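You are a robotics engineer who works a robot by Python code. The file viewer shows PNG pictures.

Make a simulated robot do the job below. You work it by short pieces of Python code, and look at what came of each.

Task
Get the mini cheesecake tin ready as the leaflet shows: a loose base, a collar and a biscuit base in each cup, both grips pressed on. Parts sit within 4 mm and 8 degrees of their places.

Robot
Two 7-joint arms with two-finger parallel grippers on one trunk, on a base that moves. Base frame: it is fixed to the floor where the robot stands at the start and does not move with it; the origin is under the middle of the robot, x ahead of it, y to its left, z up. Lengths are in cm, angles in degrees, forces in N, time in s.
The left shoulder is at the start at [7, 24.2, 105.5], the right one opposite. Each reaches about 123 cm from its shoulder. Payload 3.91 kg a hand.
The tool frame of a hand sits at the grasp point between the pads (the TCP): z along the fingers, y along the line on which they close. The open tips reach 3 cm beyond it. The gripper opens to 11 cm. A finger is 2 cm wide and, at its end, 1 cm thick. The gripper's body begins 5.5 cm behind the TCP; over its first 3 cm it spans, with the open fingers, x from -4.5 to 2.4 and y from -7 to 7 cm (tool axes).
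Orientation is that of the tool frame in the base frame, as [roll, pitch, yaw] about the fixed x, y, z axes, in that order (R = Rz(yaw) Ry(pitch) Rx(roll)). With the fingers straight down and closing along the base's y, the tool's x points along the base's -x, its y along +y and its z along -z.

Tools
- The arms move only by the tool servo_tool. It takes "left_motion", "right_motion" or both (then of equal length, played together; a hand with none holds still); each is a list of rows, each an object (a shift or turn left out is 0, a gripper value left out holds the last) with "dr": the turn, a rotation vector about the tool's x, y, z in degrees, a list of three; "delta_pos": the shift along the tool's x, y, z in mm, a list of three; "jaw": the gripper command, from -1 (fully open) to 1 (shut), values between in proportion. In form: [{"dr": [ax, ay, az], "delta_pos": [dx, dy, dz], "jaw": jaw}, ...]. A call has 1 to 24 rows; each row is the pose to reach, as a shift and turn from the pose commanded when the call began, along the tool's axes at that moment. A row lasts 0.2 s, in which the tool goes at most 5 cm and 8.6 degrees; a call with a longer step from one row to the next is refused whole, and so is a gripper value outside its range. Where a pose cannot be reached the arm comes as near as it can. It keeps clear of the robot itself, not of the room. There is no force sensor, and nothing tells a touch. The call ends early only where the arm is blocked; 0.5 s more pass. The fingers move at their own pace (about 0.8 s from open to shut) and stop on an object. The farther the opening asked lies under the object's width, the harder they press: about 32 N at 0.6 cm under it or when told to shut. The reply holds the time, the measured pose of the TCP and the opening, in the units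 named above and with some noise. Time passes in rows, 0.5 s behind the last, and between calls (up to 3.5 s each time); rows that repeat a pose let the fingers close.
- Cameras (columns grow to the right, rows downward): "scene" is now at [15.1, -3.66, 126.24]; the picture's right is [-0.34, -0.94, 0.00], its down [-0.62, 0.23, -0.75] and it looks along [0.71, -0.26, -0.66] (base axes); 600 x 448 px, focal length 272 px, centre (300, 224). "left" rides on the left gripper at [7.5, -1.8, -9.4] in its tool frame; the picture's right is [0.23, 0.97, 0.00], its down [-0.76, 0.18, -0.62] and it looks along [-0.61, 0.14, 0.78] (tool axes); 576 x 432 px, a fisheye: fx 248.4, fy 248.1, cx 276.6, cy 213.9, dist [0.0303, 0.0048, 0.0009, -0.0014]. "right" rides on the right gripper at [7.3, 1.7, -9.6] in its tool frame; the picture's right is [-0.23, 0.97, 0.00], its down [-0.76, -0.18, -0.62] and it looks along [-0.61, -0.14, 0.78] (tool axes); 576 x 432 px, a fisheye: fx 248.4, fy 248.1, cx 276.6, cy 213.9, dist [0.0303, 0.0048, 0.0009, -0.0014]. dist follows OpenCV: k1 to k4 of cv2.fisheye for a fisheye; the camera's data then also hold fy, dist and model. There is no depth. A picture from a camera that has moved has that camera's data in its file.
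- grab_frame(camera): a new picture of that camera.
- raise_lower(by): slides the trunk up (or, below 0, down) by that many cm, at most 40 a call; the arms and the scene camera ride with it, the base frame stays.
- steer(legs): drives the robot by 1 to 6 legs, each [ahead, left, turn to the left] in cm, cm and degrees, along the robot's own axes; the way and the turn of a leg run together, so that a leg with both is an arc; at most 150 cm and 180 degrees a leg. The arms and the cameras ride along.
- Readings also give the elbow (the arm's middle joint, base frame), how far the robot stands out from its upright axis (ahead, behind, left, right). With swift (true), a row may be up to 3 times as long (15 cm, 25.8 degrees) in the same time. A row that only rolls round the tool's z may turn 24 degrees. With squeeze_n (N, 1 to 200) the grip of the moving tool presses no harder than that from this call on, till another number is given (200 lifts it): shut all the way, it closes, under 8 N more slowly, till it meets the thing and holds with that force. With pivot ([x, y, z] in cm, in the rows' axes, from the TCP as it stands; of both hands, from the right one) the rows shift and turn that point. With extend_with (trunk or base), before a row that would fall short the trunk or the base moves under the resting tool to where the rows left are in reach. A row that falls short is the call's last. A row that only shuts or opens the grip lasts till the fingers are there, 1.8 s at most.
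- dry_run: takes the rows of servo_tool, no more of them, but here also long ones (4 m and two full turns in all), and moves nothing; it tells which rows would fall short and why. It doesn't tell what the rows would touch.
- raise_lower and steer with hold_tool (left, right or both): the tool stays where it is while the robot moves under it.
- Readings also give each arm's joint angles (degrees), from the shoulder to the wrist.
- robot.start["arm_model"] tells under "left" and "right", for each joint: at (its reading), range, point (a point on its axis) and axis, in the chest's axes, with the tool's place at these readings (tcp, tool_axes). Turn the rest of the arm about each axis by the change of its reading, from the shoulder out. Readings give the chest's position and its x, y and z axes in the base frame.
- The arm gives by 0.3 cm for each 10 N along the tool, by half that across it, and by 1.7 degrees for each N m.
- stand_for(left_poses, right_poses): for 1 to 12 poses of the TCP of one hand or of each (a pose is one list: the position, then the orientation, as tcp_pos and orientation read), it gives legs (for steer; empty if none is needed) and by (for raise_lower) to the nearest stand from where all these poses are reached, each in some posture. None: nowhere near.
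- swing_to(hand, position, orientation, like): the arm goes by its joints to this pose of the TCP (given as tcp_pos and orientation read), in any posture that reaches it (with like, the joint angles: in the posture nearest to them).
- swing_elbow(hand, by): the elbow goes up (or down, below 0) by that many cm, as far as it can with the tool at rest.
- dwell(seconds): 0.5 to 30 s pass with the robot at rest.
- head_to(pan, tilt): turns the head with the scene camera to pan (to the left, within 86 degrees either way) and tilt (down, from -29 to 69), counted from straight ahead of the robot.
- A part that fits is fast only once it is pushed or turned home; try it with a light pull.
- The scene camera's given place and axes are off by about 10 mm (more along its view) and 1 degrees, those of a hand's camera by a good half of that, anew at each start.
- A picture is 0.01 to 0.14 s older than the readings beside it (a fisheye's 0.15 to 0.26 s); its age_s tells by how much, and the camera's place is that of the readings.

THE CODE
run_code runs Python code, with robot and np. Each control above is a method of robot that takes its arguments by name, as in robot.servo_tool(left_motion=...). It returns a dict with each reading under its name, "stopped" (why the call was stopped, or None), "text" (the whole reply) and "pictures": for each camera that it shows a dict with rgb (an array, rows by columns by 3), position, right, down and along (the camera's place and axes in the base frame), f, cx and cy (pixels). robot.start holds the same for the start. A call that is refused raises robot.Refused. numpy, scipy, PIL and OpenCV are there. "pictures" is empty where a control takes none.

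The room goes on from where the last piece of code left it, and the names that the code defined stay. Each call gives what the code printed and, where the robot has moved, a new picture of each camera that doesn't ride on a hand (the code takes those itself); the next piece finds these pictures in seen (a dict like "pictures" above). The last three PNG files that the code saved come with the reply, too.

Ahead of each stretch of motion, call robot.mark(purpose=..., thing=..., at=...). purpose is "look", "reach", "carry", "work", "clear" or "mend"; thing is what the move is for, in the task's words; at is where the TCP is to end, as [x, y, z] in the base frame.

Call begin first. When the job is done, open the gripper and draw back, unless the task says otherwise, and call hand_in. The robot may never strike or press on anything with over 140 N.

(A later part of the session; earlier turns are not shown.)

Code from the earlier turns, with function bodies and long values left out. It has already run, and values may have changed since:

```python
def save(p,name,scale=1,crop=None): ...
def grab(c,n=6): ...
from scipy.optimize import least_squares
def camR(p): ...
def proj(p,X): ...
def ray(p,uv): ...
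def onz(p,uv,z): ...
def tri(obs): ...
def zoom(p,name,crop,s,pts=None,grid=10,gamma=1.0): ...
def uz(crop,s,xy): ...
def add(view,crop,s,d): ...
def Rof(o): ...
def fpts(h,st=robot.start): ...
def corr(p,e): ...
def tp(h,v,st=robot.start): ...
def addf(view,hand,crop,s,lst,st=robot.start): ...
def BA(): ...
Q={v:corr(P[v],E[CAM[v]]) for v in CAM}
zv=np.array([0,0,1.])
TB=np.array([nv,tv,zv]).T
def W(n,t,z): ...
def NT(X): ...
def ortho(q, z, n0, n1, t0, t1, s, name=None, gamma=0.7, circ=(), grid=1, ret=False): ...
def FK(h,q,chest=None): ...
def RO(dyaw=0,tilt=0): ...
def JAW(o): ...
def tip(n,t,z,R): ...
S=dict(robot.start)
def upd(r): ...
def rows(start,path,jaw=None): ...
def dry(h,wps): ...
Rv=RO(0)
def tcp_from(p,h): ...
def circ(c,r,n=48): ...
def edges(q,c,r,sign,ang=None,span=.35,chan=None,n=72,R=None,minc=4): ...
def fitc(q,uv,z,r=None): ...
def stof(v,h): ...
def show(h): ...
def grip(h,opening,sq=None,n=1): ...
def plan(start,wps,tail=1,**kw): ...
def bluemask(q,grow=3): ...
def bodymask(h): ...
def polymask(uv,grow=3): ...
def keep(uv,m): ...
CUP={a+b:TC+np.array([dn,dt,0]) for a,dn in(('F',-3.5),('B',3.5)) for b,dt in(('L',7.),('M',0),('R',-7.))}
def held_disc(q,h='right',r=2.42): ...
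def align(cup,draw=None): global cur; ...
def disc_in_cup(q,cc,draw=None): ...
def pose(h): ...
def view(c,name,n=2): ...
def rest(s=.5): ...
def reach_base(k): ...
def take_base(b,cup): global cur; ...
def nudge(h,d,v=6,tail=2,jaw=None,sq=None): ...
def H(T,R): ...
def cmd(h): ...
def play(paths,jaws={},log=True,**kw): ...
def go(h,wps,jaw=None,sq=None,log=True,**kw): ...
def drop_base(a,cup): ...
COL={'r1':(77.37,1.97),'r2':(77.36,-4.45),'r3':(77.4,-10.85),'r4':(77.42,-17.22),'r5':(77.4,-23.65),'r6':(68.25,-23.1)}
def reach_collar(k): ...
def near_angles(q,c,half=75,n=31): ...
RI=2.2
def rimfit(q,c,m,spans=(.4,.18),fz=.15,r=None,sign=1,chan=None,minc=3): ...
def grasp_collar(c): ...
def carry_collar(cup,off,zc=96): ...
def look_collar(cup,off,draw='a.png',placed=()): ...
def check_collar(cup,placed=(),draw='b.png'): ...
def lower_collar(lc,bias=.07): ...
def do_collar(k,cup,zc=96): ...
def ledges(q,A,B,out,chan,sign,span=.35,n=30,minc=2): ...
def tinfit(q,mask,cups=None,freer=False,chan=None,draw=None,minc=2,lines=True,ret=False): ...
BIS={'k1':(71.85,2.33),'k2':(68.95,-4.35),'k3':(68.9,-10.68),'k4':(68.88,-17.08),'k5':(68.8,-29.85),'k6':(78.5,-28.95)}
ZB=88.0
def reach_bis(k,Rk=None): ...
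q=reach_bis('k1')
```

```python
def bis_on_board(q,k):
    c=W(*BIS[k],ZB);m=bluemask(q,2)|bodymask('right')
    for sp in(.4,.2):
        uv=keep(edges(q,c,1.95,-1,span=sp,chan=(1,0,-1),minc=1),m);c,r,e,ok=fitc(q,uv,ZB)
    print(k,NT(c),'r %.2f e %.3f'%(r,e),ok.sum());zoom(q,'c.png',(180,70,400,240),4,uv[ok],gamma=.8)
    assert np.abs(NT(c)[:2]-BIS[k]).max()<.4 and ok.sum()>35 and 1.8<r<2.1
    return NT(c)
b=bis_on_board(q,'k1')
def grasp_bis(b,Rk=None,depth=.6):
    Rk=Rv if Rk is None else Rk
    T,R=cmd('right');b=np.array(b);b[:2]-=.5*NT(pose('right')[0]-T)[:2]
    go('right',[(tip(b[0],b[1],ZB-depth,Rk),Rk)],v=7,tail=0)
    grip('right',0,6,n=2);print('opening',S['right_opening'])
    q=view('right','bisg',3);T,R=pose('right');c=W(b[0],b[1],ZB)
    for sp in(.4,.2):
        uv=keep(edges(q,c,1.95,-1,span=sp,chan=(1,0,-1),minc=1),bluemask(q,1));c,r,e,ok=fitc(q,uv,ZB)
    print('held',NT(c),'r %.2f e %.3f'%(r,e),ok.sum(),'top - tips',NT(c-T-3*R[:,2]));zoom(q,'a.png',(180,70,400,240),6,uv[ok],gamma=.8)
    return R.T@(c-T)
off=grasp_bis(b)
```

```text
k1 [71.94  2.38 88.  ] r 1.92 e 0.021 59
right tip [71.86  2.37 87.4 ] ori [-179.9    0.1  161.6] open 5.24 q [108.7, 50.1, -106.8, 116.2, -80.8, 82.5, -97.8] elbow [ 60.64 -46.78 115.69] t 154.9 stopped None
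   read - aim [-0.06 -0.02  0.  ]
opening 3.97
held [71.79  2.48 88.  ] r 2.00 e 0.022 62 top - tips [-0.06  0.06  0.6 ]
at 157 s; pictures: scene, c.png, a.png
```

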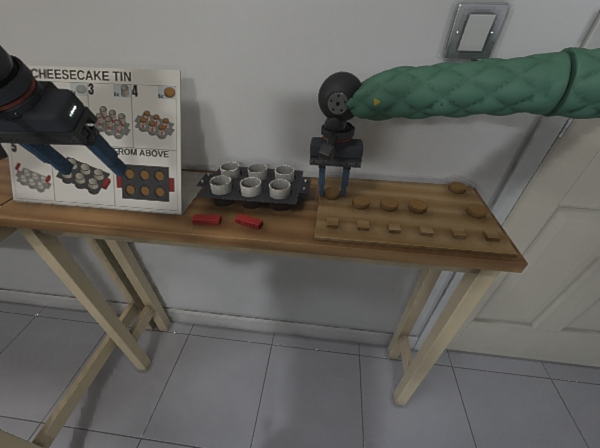

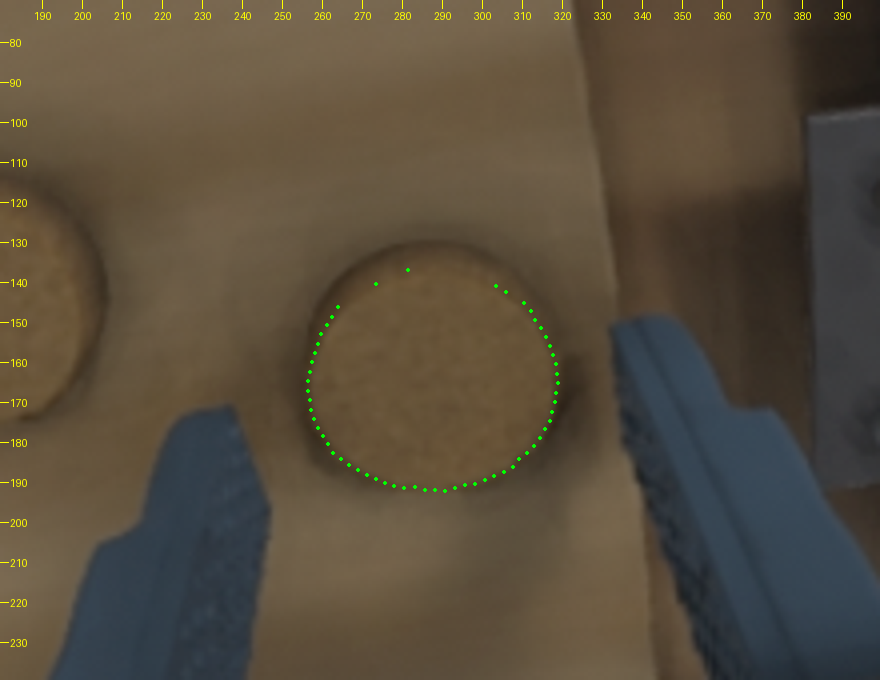

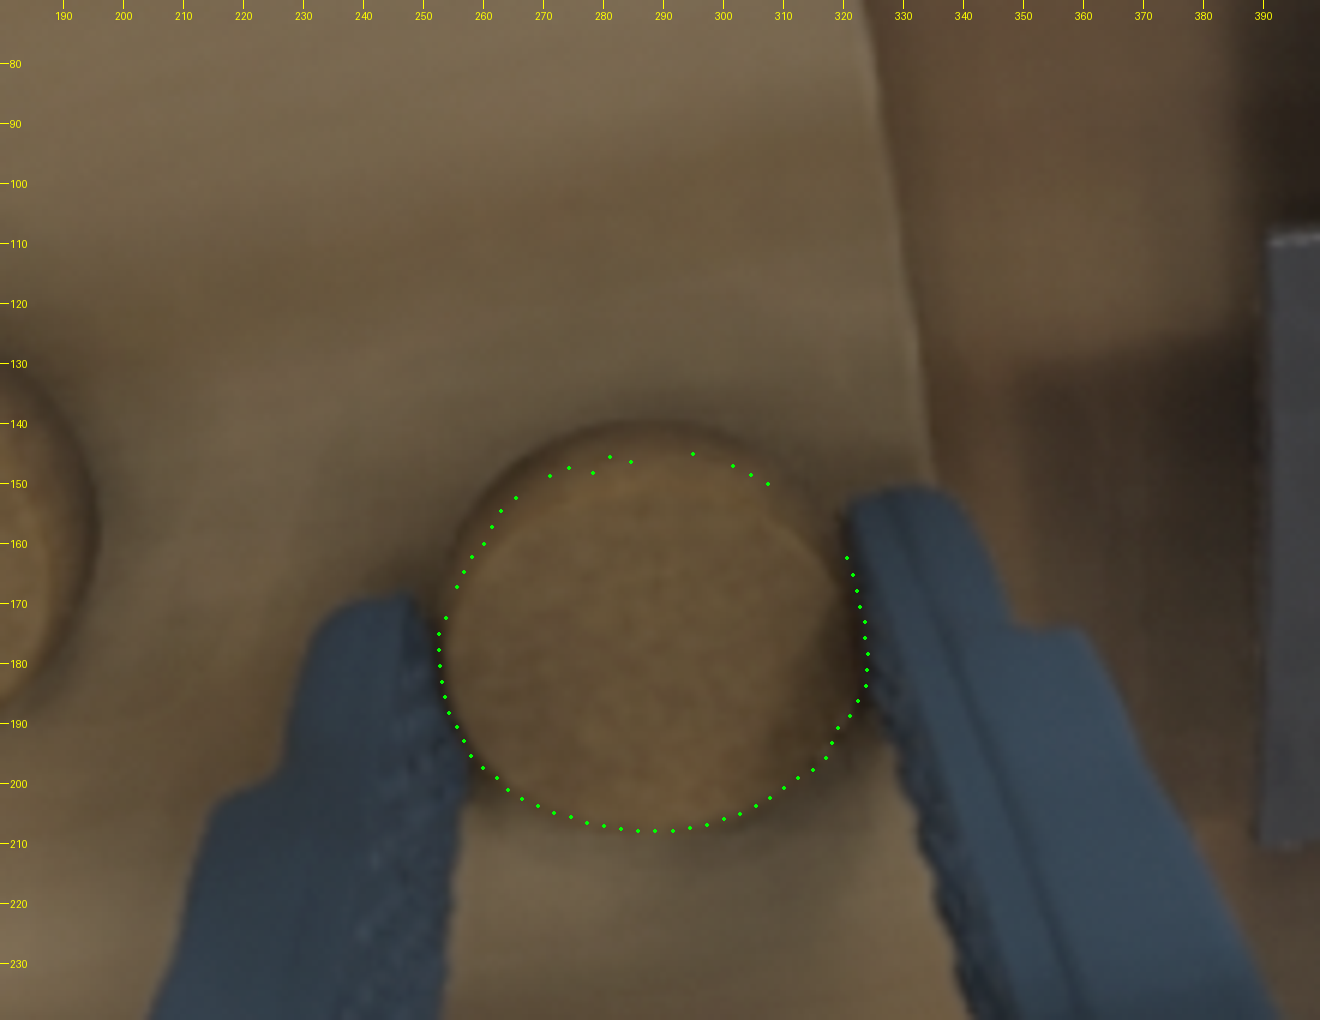

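```python
ZR=91.45;TBI=1.22
COFF={'BL':(0,.08),'BM':(0,-.05),'BR':(-.04,.11),'FL':(0,.01),'FM':(.05,-.14),'FR':(0,.07)}
def carry_bis(cup,off,Rk=None):
    Rk=Rv if Rk is None else Rk
    T,R=cmd('right');a=NT(T+3*R[:,2]);c=CUP[cup][:2]+[.03,-.08]+COFF[cup]
    o=np.array([off[0],0,off[2]])
    at=lambda z,dn=0,dt=0:(W(c[0]+dn,c[1]+dt,z+TBI)-Rk@o)
    robot.mark(purpose="carry",thing="biscuit base",at=list(at(ZR-.45)))
    go('right',[(tip(a[0]-(1.5 if a[0]>76 else 0),a[1],94,R),R),(at(ZR+1.9,0,-2),Rk),(at(ZR+.6),Rk)],v=22,blend=3,tail=2)
def bisfit(q,c0,m):
    c=np.array(c0,float);cam=q['position']
    for sp in(.35,.18):
        an=near_angles(q,c,70,29);af=near_angles(q,c,85,35)+180
        un=keep(edges(q,c-[0,0,TBI],2.0,-1,ang=an,span=sp,chan=(1,0,-1),minc=2),m);uf=keep(edges(q,c,2.0,-1,ang=af,span=sp,chan=(1,0,-1),minc=2),m)
        f=lambda x:np.r_[np.linalg.norm(onz(q,un,x[2]-TBI)-x+[0,0,TBI],axis=1)-1.98,np.linalg.norm(onz(q,uf,x[2])-x,axis=1)-1.98]/.02
        c=least_squares(lambda x:np.r_[np.arcsinh(f(x)),(x[2]-c0[2])/.04],c).x
    return c,np.vstack([un,uf]),np.median(np.abs(f(c)))
def look_bis(cup,off,draw='a.png'):
    q=view('right','tmpb',3);T,R=pose('right')
    b,ub,eb=bisfit(q,T+R@np.array([off[0],0,off[2]]),bluemask(q,1))
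    hb=polymask(proj(q,np.vstack([circ(b,2.0),circ(b-[0,0,TBI],2.0)])),2)
    m=bluemask(q,2)|bodymask('right')|hb
    # all rims together give the height, the own rim the place
    x=np.zeros(4);base={k:W(*(CUP[k][:2]+COFF[k]+np.array([.03,-.08])),ZR) for k in CUP}
    def mod(x): return {k:base[k]+TB@x[:3]+np.radians(x[3])*np.cross(zv,base[k]-base[cup]) for k in base}
    for sp in(.45,.2):
        C=mod(x);ED={k:keep(edges(q,C[k],RI,1,span=sp,minc=3),m) for k in C};ED={k:u for k,u in ED.items() if len(u)>3}
        f=lambda x:np.concatenate([(np.linalg.norm(onz(q,u,mod(x)[k][2])-mod(x)[k],axis=1)-RI)/.035 for k,u in ED.items()])
        x=least_squares(lambda x:np.r_[np.arcsinh(f(x)),(x[3]+.3)/.2],x).x
    call=mod(x)[cup]
    own=keep(edges(q,call,RI,1,span=.2,minc=3,n=120),m);co,r,e,ok=fitc(q,own,call[2],RI) if len(own)>8 else (call,0,9,np.zeros(0,bool))
    print('rims shift',x,'med %.2f'%np.median(np.abs(f(x))),'own - all',NT(co-call),ok.sum(),'%.3f'%e,'| biscuit in tool',R.T@(b-T),'%.2f'%eb)
    c=(co+call)/2 if ok.sum()>20 else call
    gap=(T+3*R[:,2])[2]-c[2];print('collar - biscuit',NT(c-b),'tip gap %.2f'%gap)
    if draw: zoom(q,draw,(160,20,460,260),5,np.vstack([ub,own]+list(ED.values())),gamma=.7)
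    return b,c,gap
carry_bis('BL',off);lb=look_bis('BL',off)
```

```text
right tip [75.07 28.52 92.67] ori [-180.     0.1  161.6] open 3.97 q [107.3, 22.3, -102.0, 91.8, -74.7, 84.1, -94.6] elbow [ 66.48 -21.57 119.65] t 160.5 stopped None
   read - aim [0.04 0.02 0.  ]
rims shift [ 0.1   0.03 -0.15 -0.46] med 0.51 own - all [-0.02 -0.    0.  ] 52 0.011 | biscuit in tool [-0.06  0.    2.49] 0.50
collar - biscuit [-0.08  0.01 -1.88] tip gap 1.37
at 160 s; pictures: scene, a.png
```

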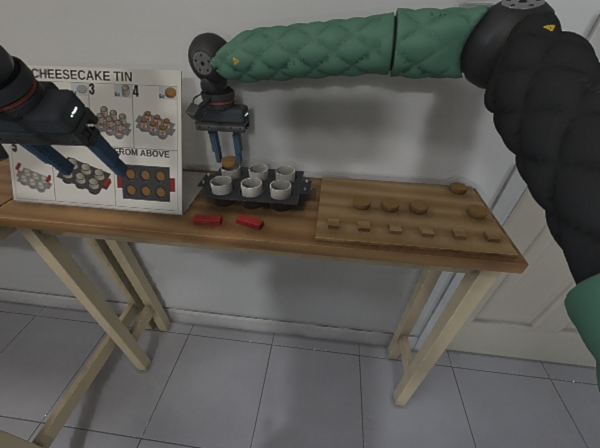

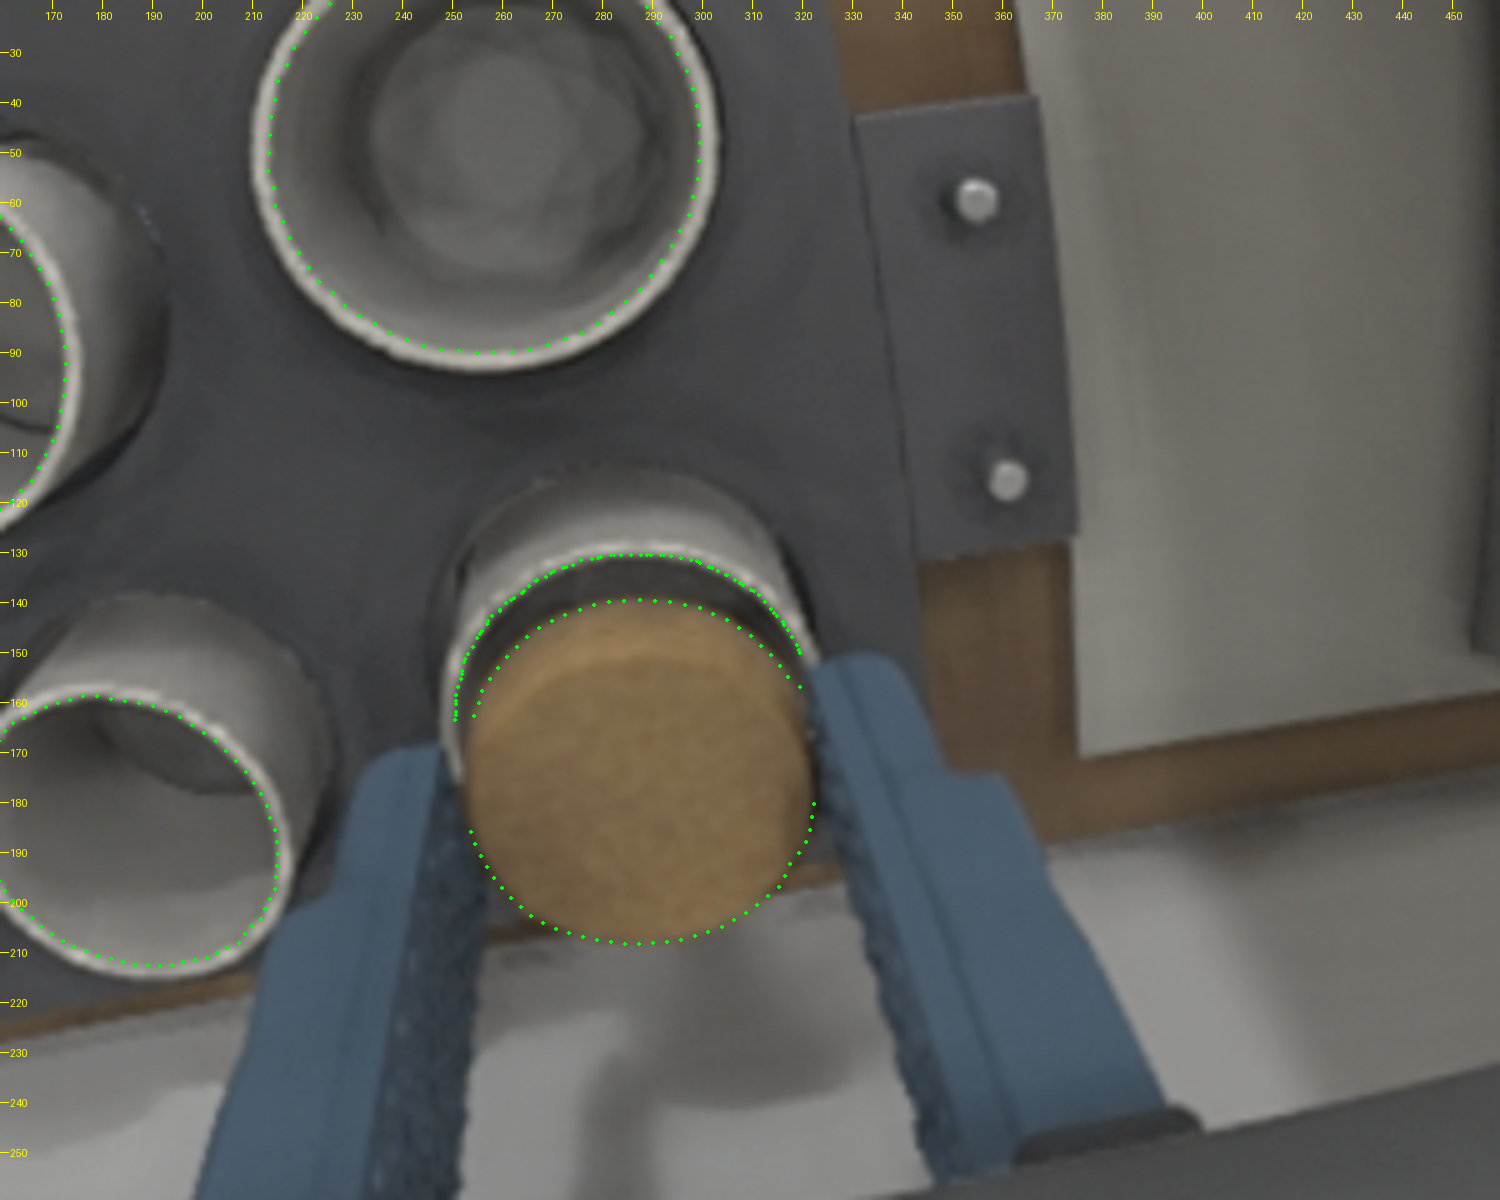

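```python
def lower_bis(lb,bias=.05,clear=.2):
    b,c,gap=lb;err=NT(c-b);T,R=cmd('right');gap=(gap+(T+3*R[:,2])[2]-ZR)/2
    d=W(err[0],err[1]+bias,0)
    go('right',[(T+d+[0,0,-.35],R),(T+d+[0,0,-(gap-clear)],R)],v=3,blend=.2,tail=2)
lower_bis(lb);lb=look_bis('BL',off)
```

```text
right tip [75.01 28.51 91.66] ori [-180.     0.1  161.6] open 3.97 q [106.6, 22.3, -102.2, 92.0, -75.4, 83.6, -94.4] elbow [ 66.88 -21.32 118.55] t 161.5 stopped None
   read - aim [ 0.06 -0.05  0.09]
rims shift [ 0.06  0.05 -0.1  -0.49] med 0.54 own - all [-2.93  0.12  0.  ] 2 0.572 | biscuit in tool [-0.13 -0.    2.55] 0.83
collar - biscuit [-0.12  0.04 -0.76] tip gap 0.31
at 162 s; pictures: scene, a.png
```

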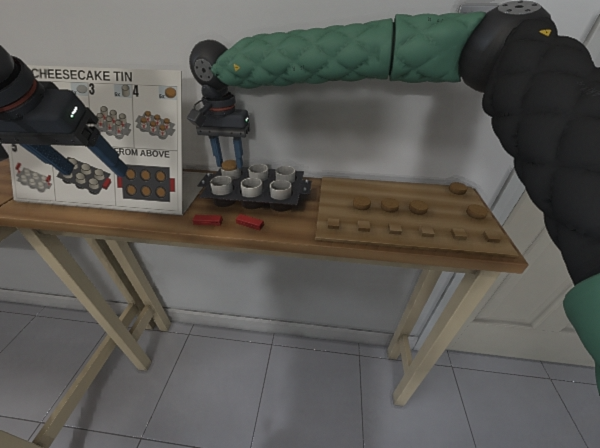

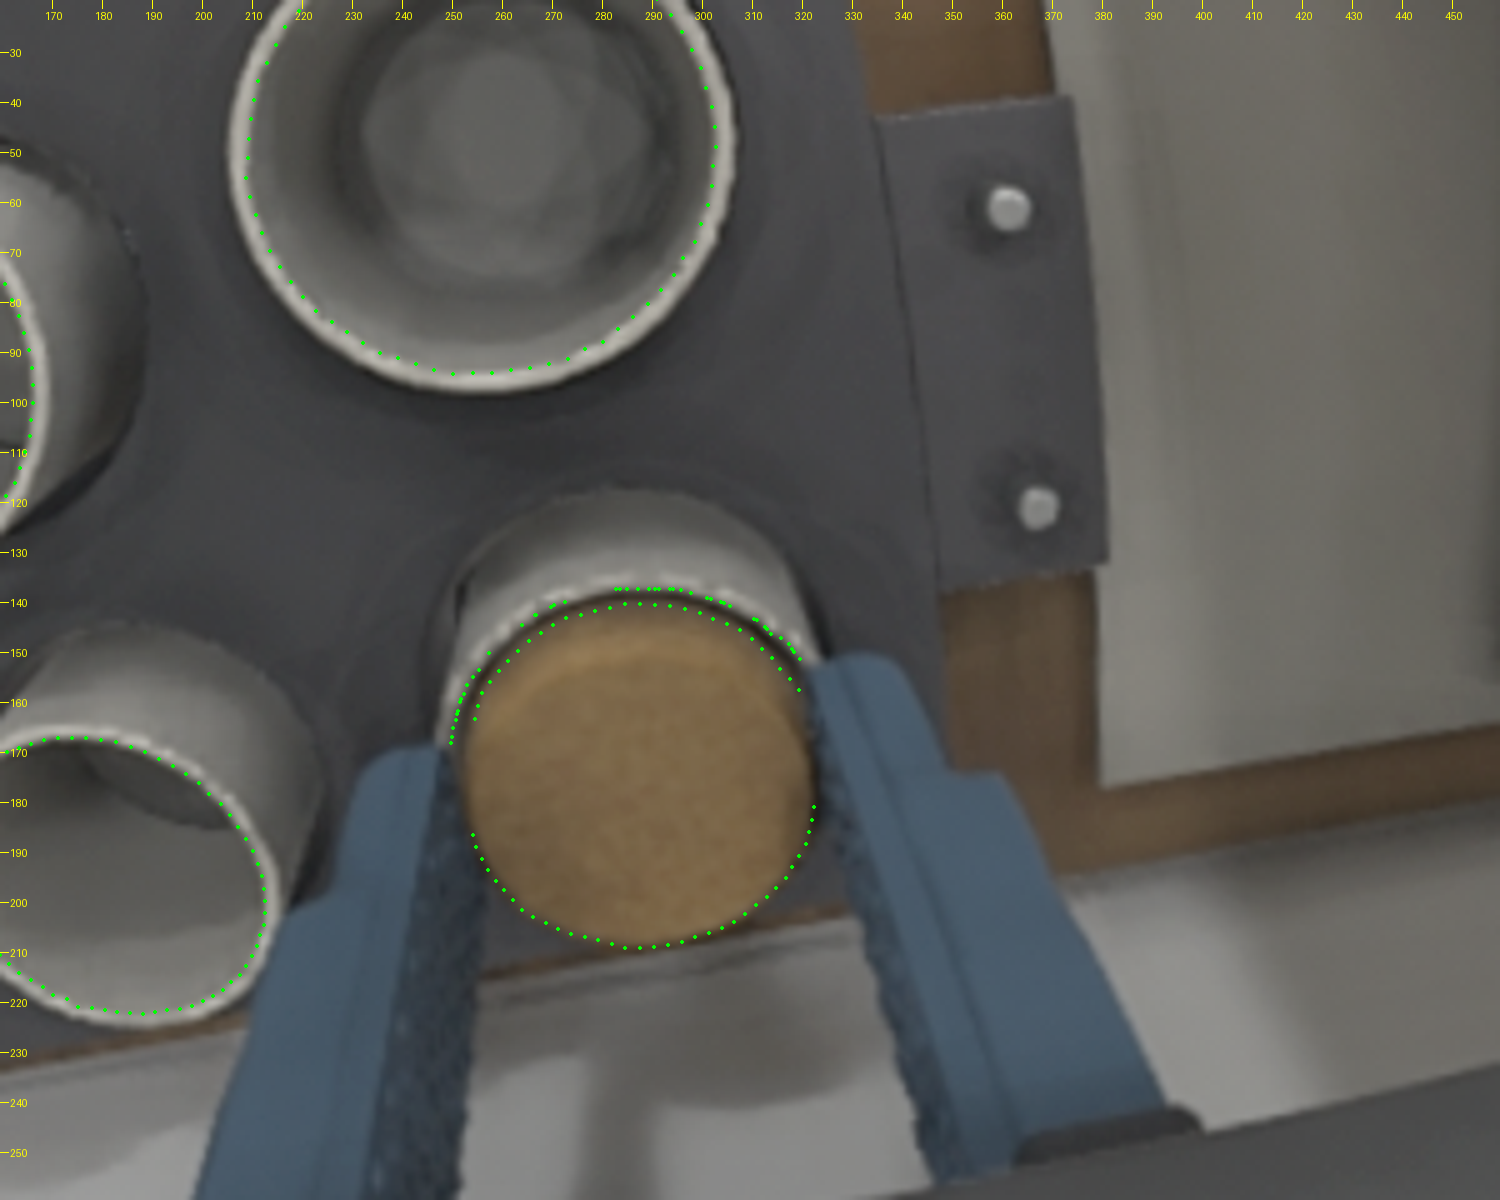

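```python
robot.mark(purpose="clear",thing="biscuit base",at=list(pose('right')[0]))
grip('right',5.2,n=3);show('right')
def bis_in(q,c,draw=None):
    """c: rim centre; fits the top of the biscuit inside"""
    c0=c-[0,0,5.0-TBI];m=bluemask(q,2)|bodymask('right');x=c0.copy()
    for sp in(.5,.25):
        uv=keep(edges(q,x,1.95,-1,span=sp,chan=(1,0,-1),minc=1),m)
        if len(uv): uv=uv[np.linalg.norm(onz(q,uv,c[2])-c,axis=1)<RI-.12]
        if len(uv)<8: print('biscuit not seen');return None
        f=lambda x:(np.linalg.norm(onz(q,uv,x[2])-x,axis=1)-1.95)/.03
        x=least_squares(lambda x:np.r_[np.arcsinh(f(x)),(x-c0)[:2]/.3],x).x
    print('biscuit top - rim',NT(x-c),len(uv),'med %.2f'%np.median(np.abs(f(x))));return x,uv
q=view('right','brel_BL',3);c,uv,e=rimfit(q,lb[1],bluemask(q,2)|bodymask('right'));print(NT(c));o=bis_in(q,c)
zoom(q,'b.png',(160,20,460,260),5,np.vstack([uv]+([o[1]] if o else [])),gamma=.6)
```

```text
right tip [74.98 28.54 91.65] ori [-179.9    0.1  161.6] open 5.19 q [106.6, 22.3, -102.2, 92.0, -75.3, 83.6, -94.3] elbow [ 66.88 -21.32 118.55] t 162.5 stopped None
[75.   28.55 91.44]
biscuit top - rim [-0.08  0.03 -3.63] 31 med 0.35
at 163 s; pictures: scene, b.png
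```

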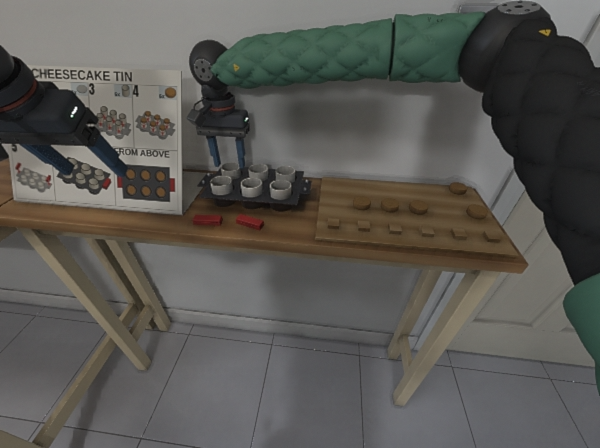

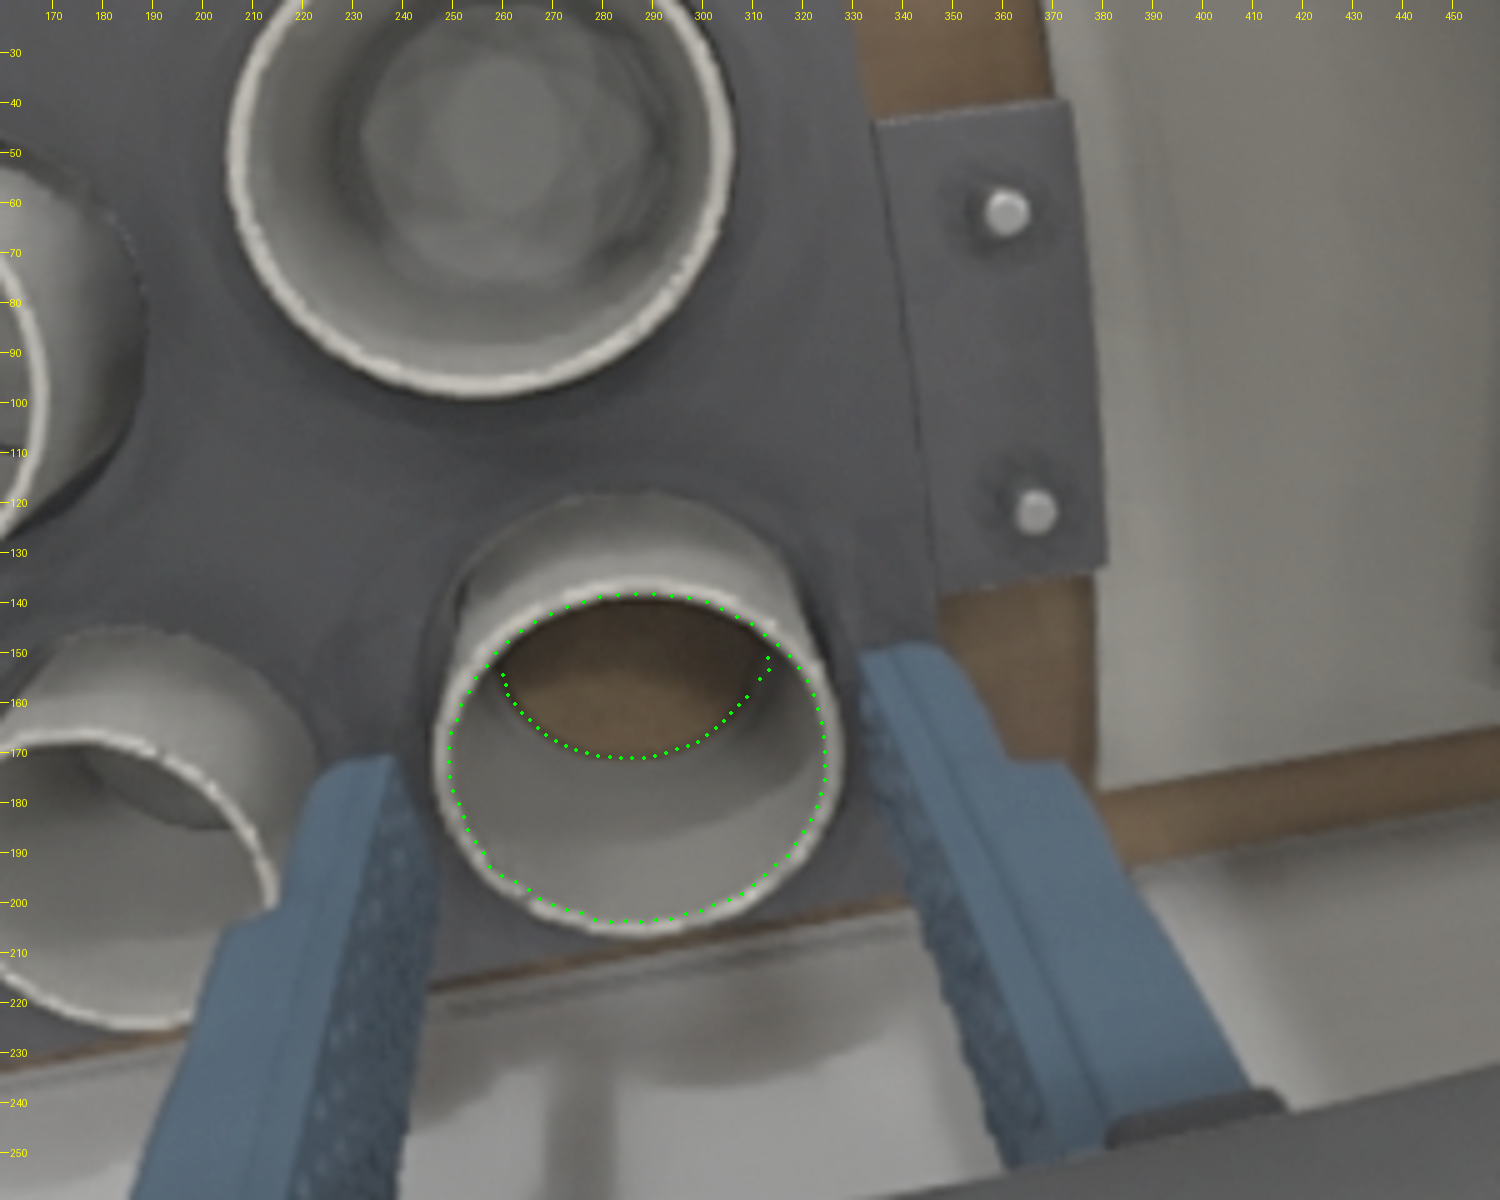

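```python
def do_bis(k,cup,Rk=None,depth=.6,clear=.2):
    q=reach_bis(k,Rk);b=bis_on_board(q,k);off=grasp_bis(b,Rk,depth)
    assert 3.8<S['right_opening']<4.1
    carry_bis(cup,off,Rk);lb=look_bis(cup,off,None)
    assert np.abs(NT(lb[1]-lb[0])[:2]).max()<.35 and .8<lb[2]<1.8
    lower_bis(lb,clear=clear);lb=look_bis(cup,off)
    e=NT(lb[1]-lb[0]);assert np.hypot(*e[:2])<.2 and -1.15<e[2]<-.45
    robot.mark(purpose="clear",thing="biscuit base",at=list(pose('right')[0]))
    grip('right',5.2,n=3)
    q=view('right','brel_'+cup,3);c,uv,e=rimfit(q,lb[1],bluemask(q,2)|bodymask('right'));print('rim',NT(c));o=bis_in(q,c)
    zoom(q,'b.png',(130,0,480,270),4,np.vstack([uv]+([o[1]] if o else [])),gamma=.6)
    assert o and abs(o[0][2]-c[2]+3.7)<.35
do_bis('k2','FL')
```

```text
right tip [68.95 -4.37 89.22] ori [-179.9    0.1  161.6] open 5.19 q [111.0, 58.2, -106.3, 122.5, -80.4, 85.5, -99.2] elbow [ 56.43 -53.14 114.93] t 166.5 stopped None
   read - aim [-0.   -0.01  0.02]
k2 [68.89 -4.44 88.  ] r 1.93 e 0.012 64
right tip [69.01 -4.45 87.29] ori [-179.9    0.   161.6] open 5.19 q [110.0, 58.3, -107.5, 123.0, -81.9, 84.0, -98.9] elbow [ 56.52 -53.27 114.48] t 167.4 stopped None
   read - aim [ 0.12 -0.02 -0.11]
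opening 4.02
held [68.83 -4.3  88.  ] r 2.03 e 0.028 58 top - tips [0.01 0.06 0.57]
right tip [67.92 28.36 92.63] ori [-179.9   -0.1  161.6] open 4.02 q [108.9, 22.7, -101.9, 100.1, -73.9, 82.8, -87.0] elbow [ 65.97 -22.06 120.43] t 172.8 stopped None
   read - aim [-0.03 -0.07 -0.07]
rims shift [ 0.11 -0.12 -0.09 -0.58] med 0.68 own - all [-0.05  0.01  0.  ] 50 0.016 | biscuit in tool [-0.11  0.01  2.46] 0.44
collar - biscuit [ 0.01 -0.06 -1.81] tip gap 1.27
right tip [67.95 28.4  91.68] ori [-179.8   -0.1  161.6] open 4.02 q [108.3, 22.6, -102.2, 100.3, -74.5, 82.3, -86.8] elbow [ 66.21 -21.95 120.3 ] t 173.9 stopped None
   read - aim [-0.01 -0.01  0.04]
rims shift [ 0.11  0.05 -0.02 -0.6 ] med 0.57 own - all [-0.09  0.    0.  ] 22 0.010 | biscuit in tool [-0.18  0.    2.54] 0.43
collar - biscuit [-0.1   0.08 -0.71] tip gap 0.25
rim [67.95 28.48 91.41]
biscuit top - rim [ 0.24 -0.18 -3.91] 36 med 0.45
at 175 s; pictures: scene, c.png, a.png, b.png
```

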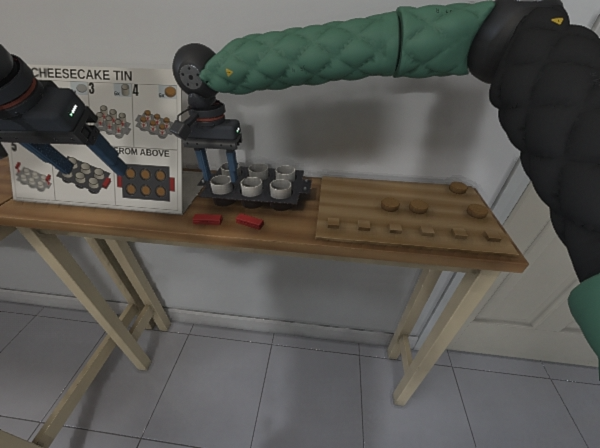

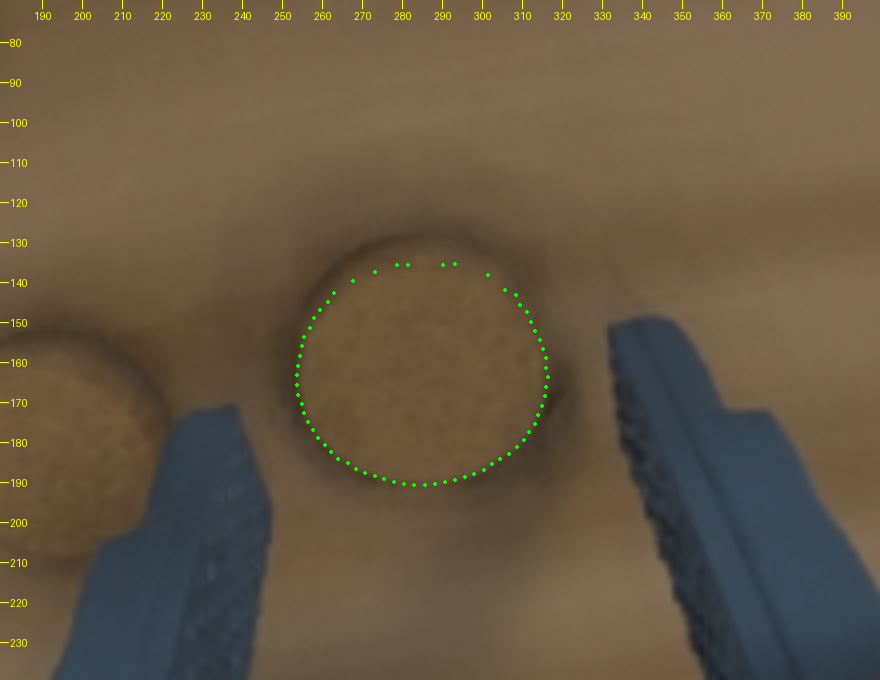

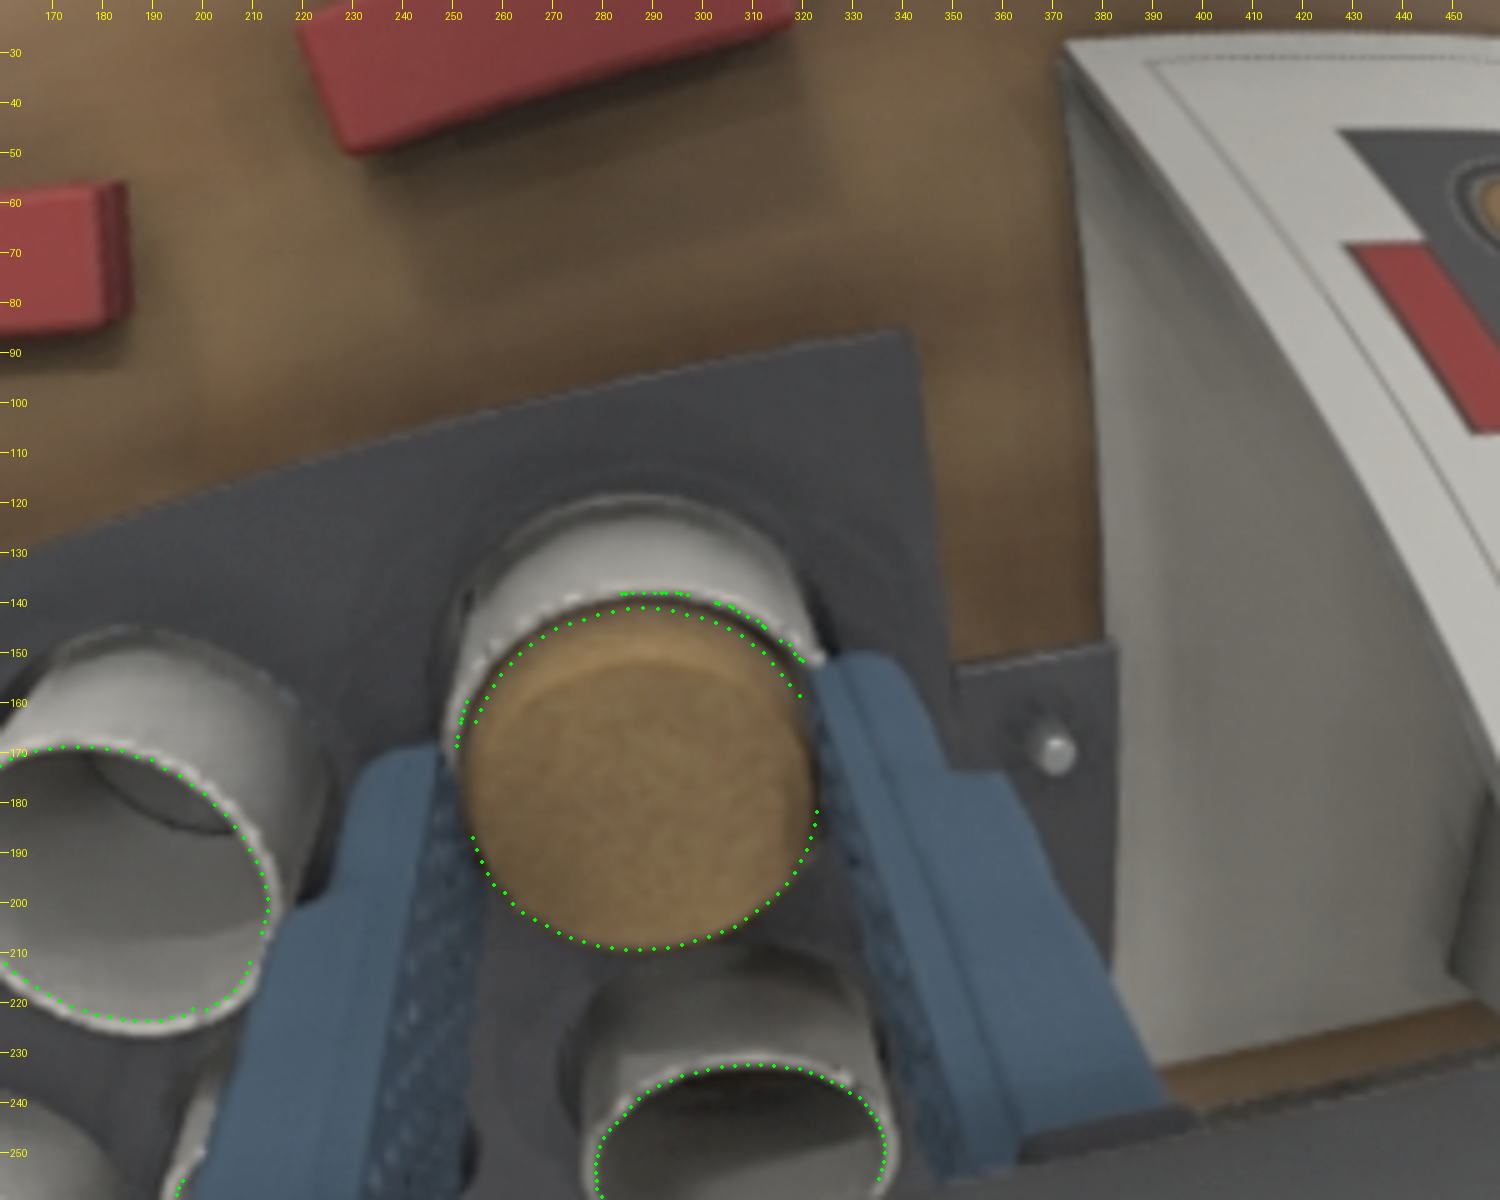

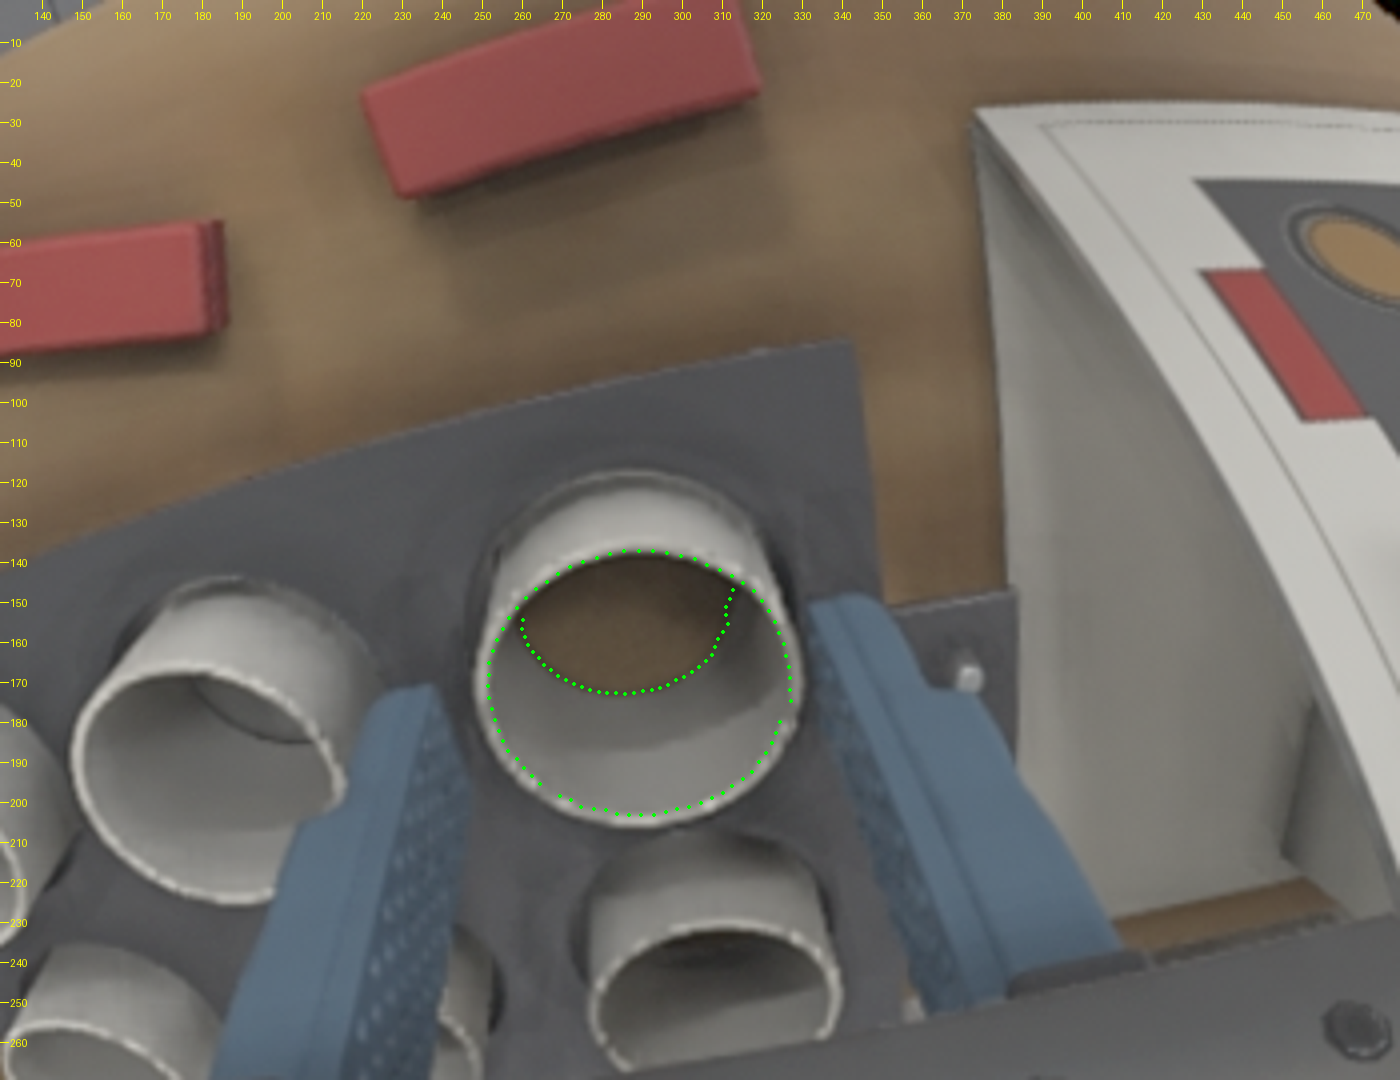

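```python
do_bis('k3','FM')
do_bis('k4','FR')
```

```text
right tip [ 68.79 -10.73  89.06] ori [-179.9    0.   161.6] open 5.2 q [112.4, 65.4, -107.7, 124.5, -81.2, 87.0, -104.1] elbow [ 52.27 -58.35 113.36] t 178.9 stopped None
   read - aim [-0.11 -0.04 -0.14]
k3 [ 68.72 -10.67  88.  ] r 1.93 e 0.017 65
right tip [ 68.78 -10.59  87.36] ori [-179.9    0.   161.6] open 5.2 q [111.0, 65.5, -108.1, 124.9, -82.7, 85.9, -103.8] elbow [ 52.59 -58.25 112.95] t 179.8 stopped None
   read - aim [-0.    0.07 -0.04]
opening 4.0
held [ 68.61 -10.47  88.  ] r 1.98 e 0.038 52 top - tips [-0.01  0.08  0.76]
right tip [68.16 21.27 92.34] ori [-179.9    0.1  161.5] open 4.0 q [109.6, 30.2, -102.7, 107.0, -75.1, 82.7, -87.6] elbow [ 65.38 -29.06 120.51] t 185.2 stopped None
   read - aim [ 0.14 -0.01 -0.17]
rims shift [ 0.17 -0.11 -0.14 -0.66] med 0.38 own - all [-0.02 -0.01  0.  ] 50 0.011 | biscuit in tool [-0.17  0.01  2.42] 0.48
collar - biscuit [-0.16 -0.12 -1.62] tip gap 1.03
right tip [67.75 21.14 91.58] ori [-179.9    0.1  161.6] open 4.0 q [109.1, 30.3, -102.9, 107.4, -75.7, 82.2, -87.3] elbow [ 65.66 -29.33 119.85] t 186.0 stopped None
   read - aim [-0.13 -0.07 -0.07]
rims shift [-0.13  0.03 -0.07 -0.63] med 0.41 own - all [-0.01 -0.    0.  ] 10 0.007 | biscuit in tool [-0.19  0.02  2.44] 0.62
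collar - biscuit [-0.07  0.15 -0.76] tip gap 0.20
rim [67.89 21.3  91.38]
biscuit top - rim [ 0.23 -0.17 -4.21] 33 med 0.32
Traceback (most recent call last):
  File "code47", line 2, in <module>
    do_bis('k3','FM')
    ~~~~~~^^^^^^^^^^^
  File "code46", line 13, in do_bis
    assert o and abs(o[0][2]-c[2]+3.7)<.35
           ^^^^^^^^^^^^^^^^^^^^^^^^^^^^^^^
AssertionError
at 187 s; pictures: scene, c.png, a.png, b.png
```

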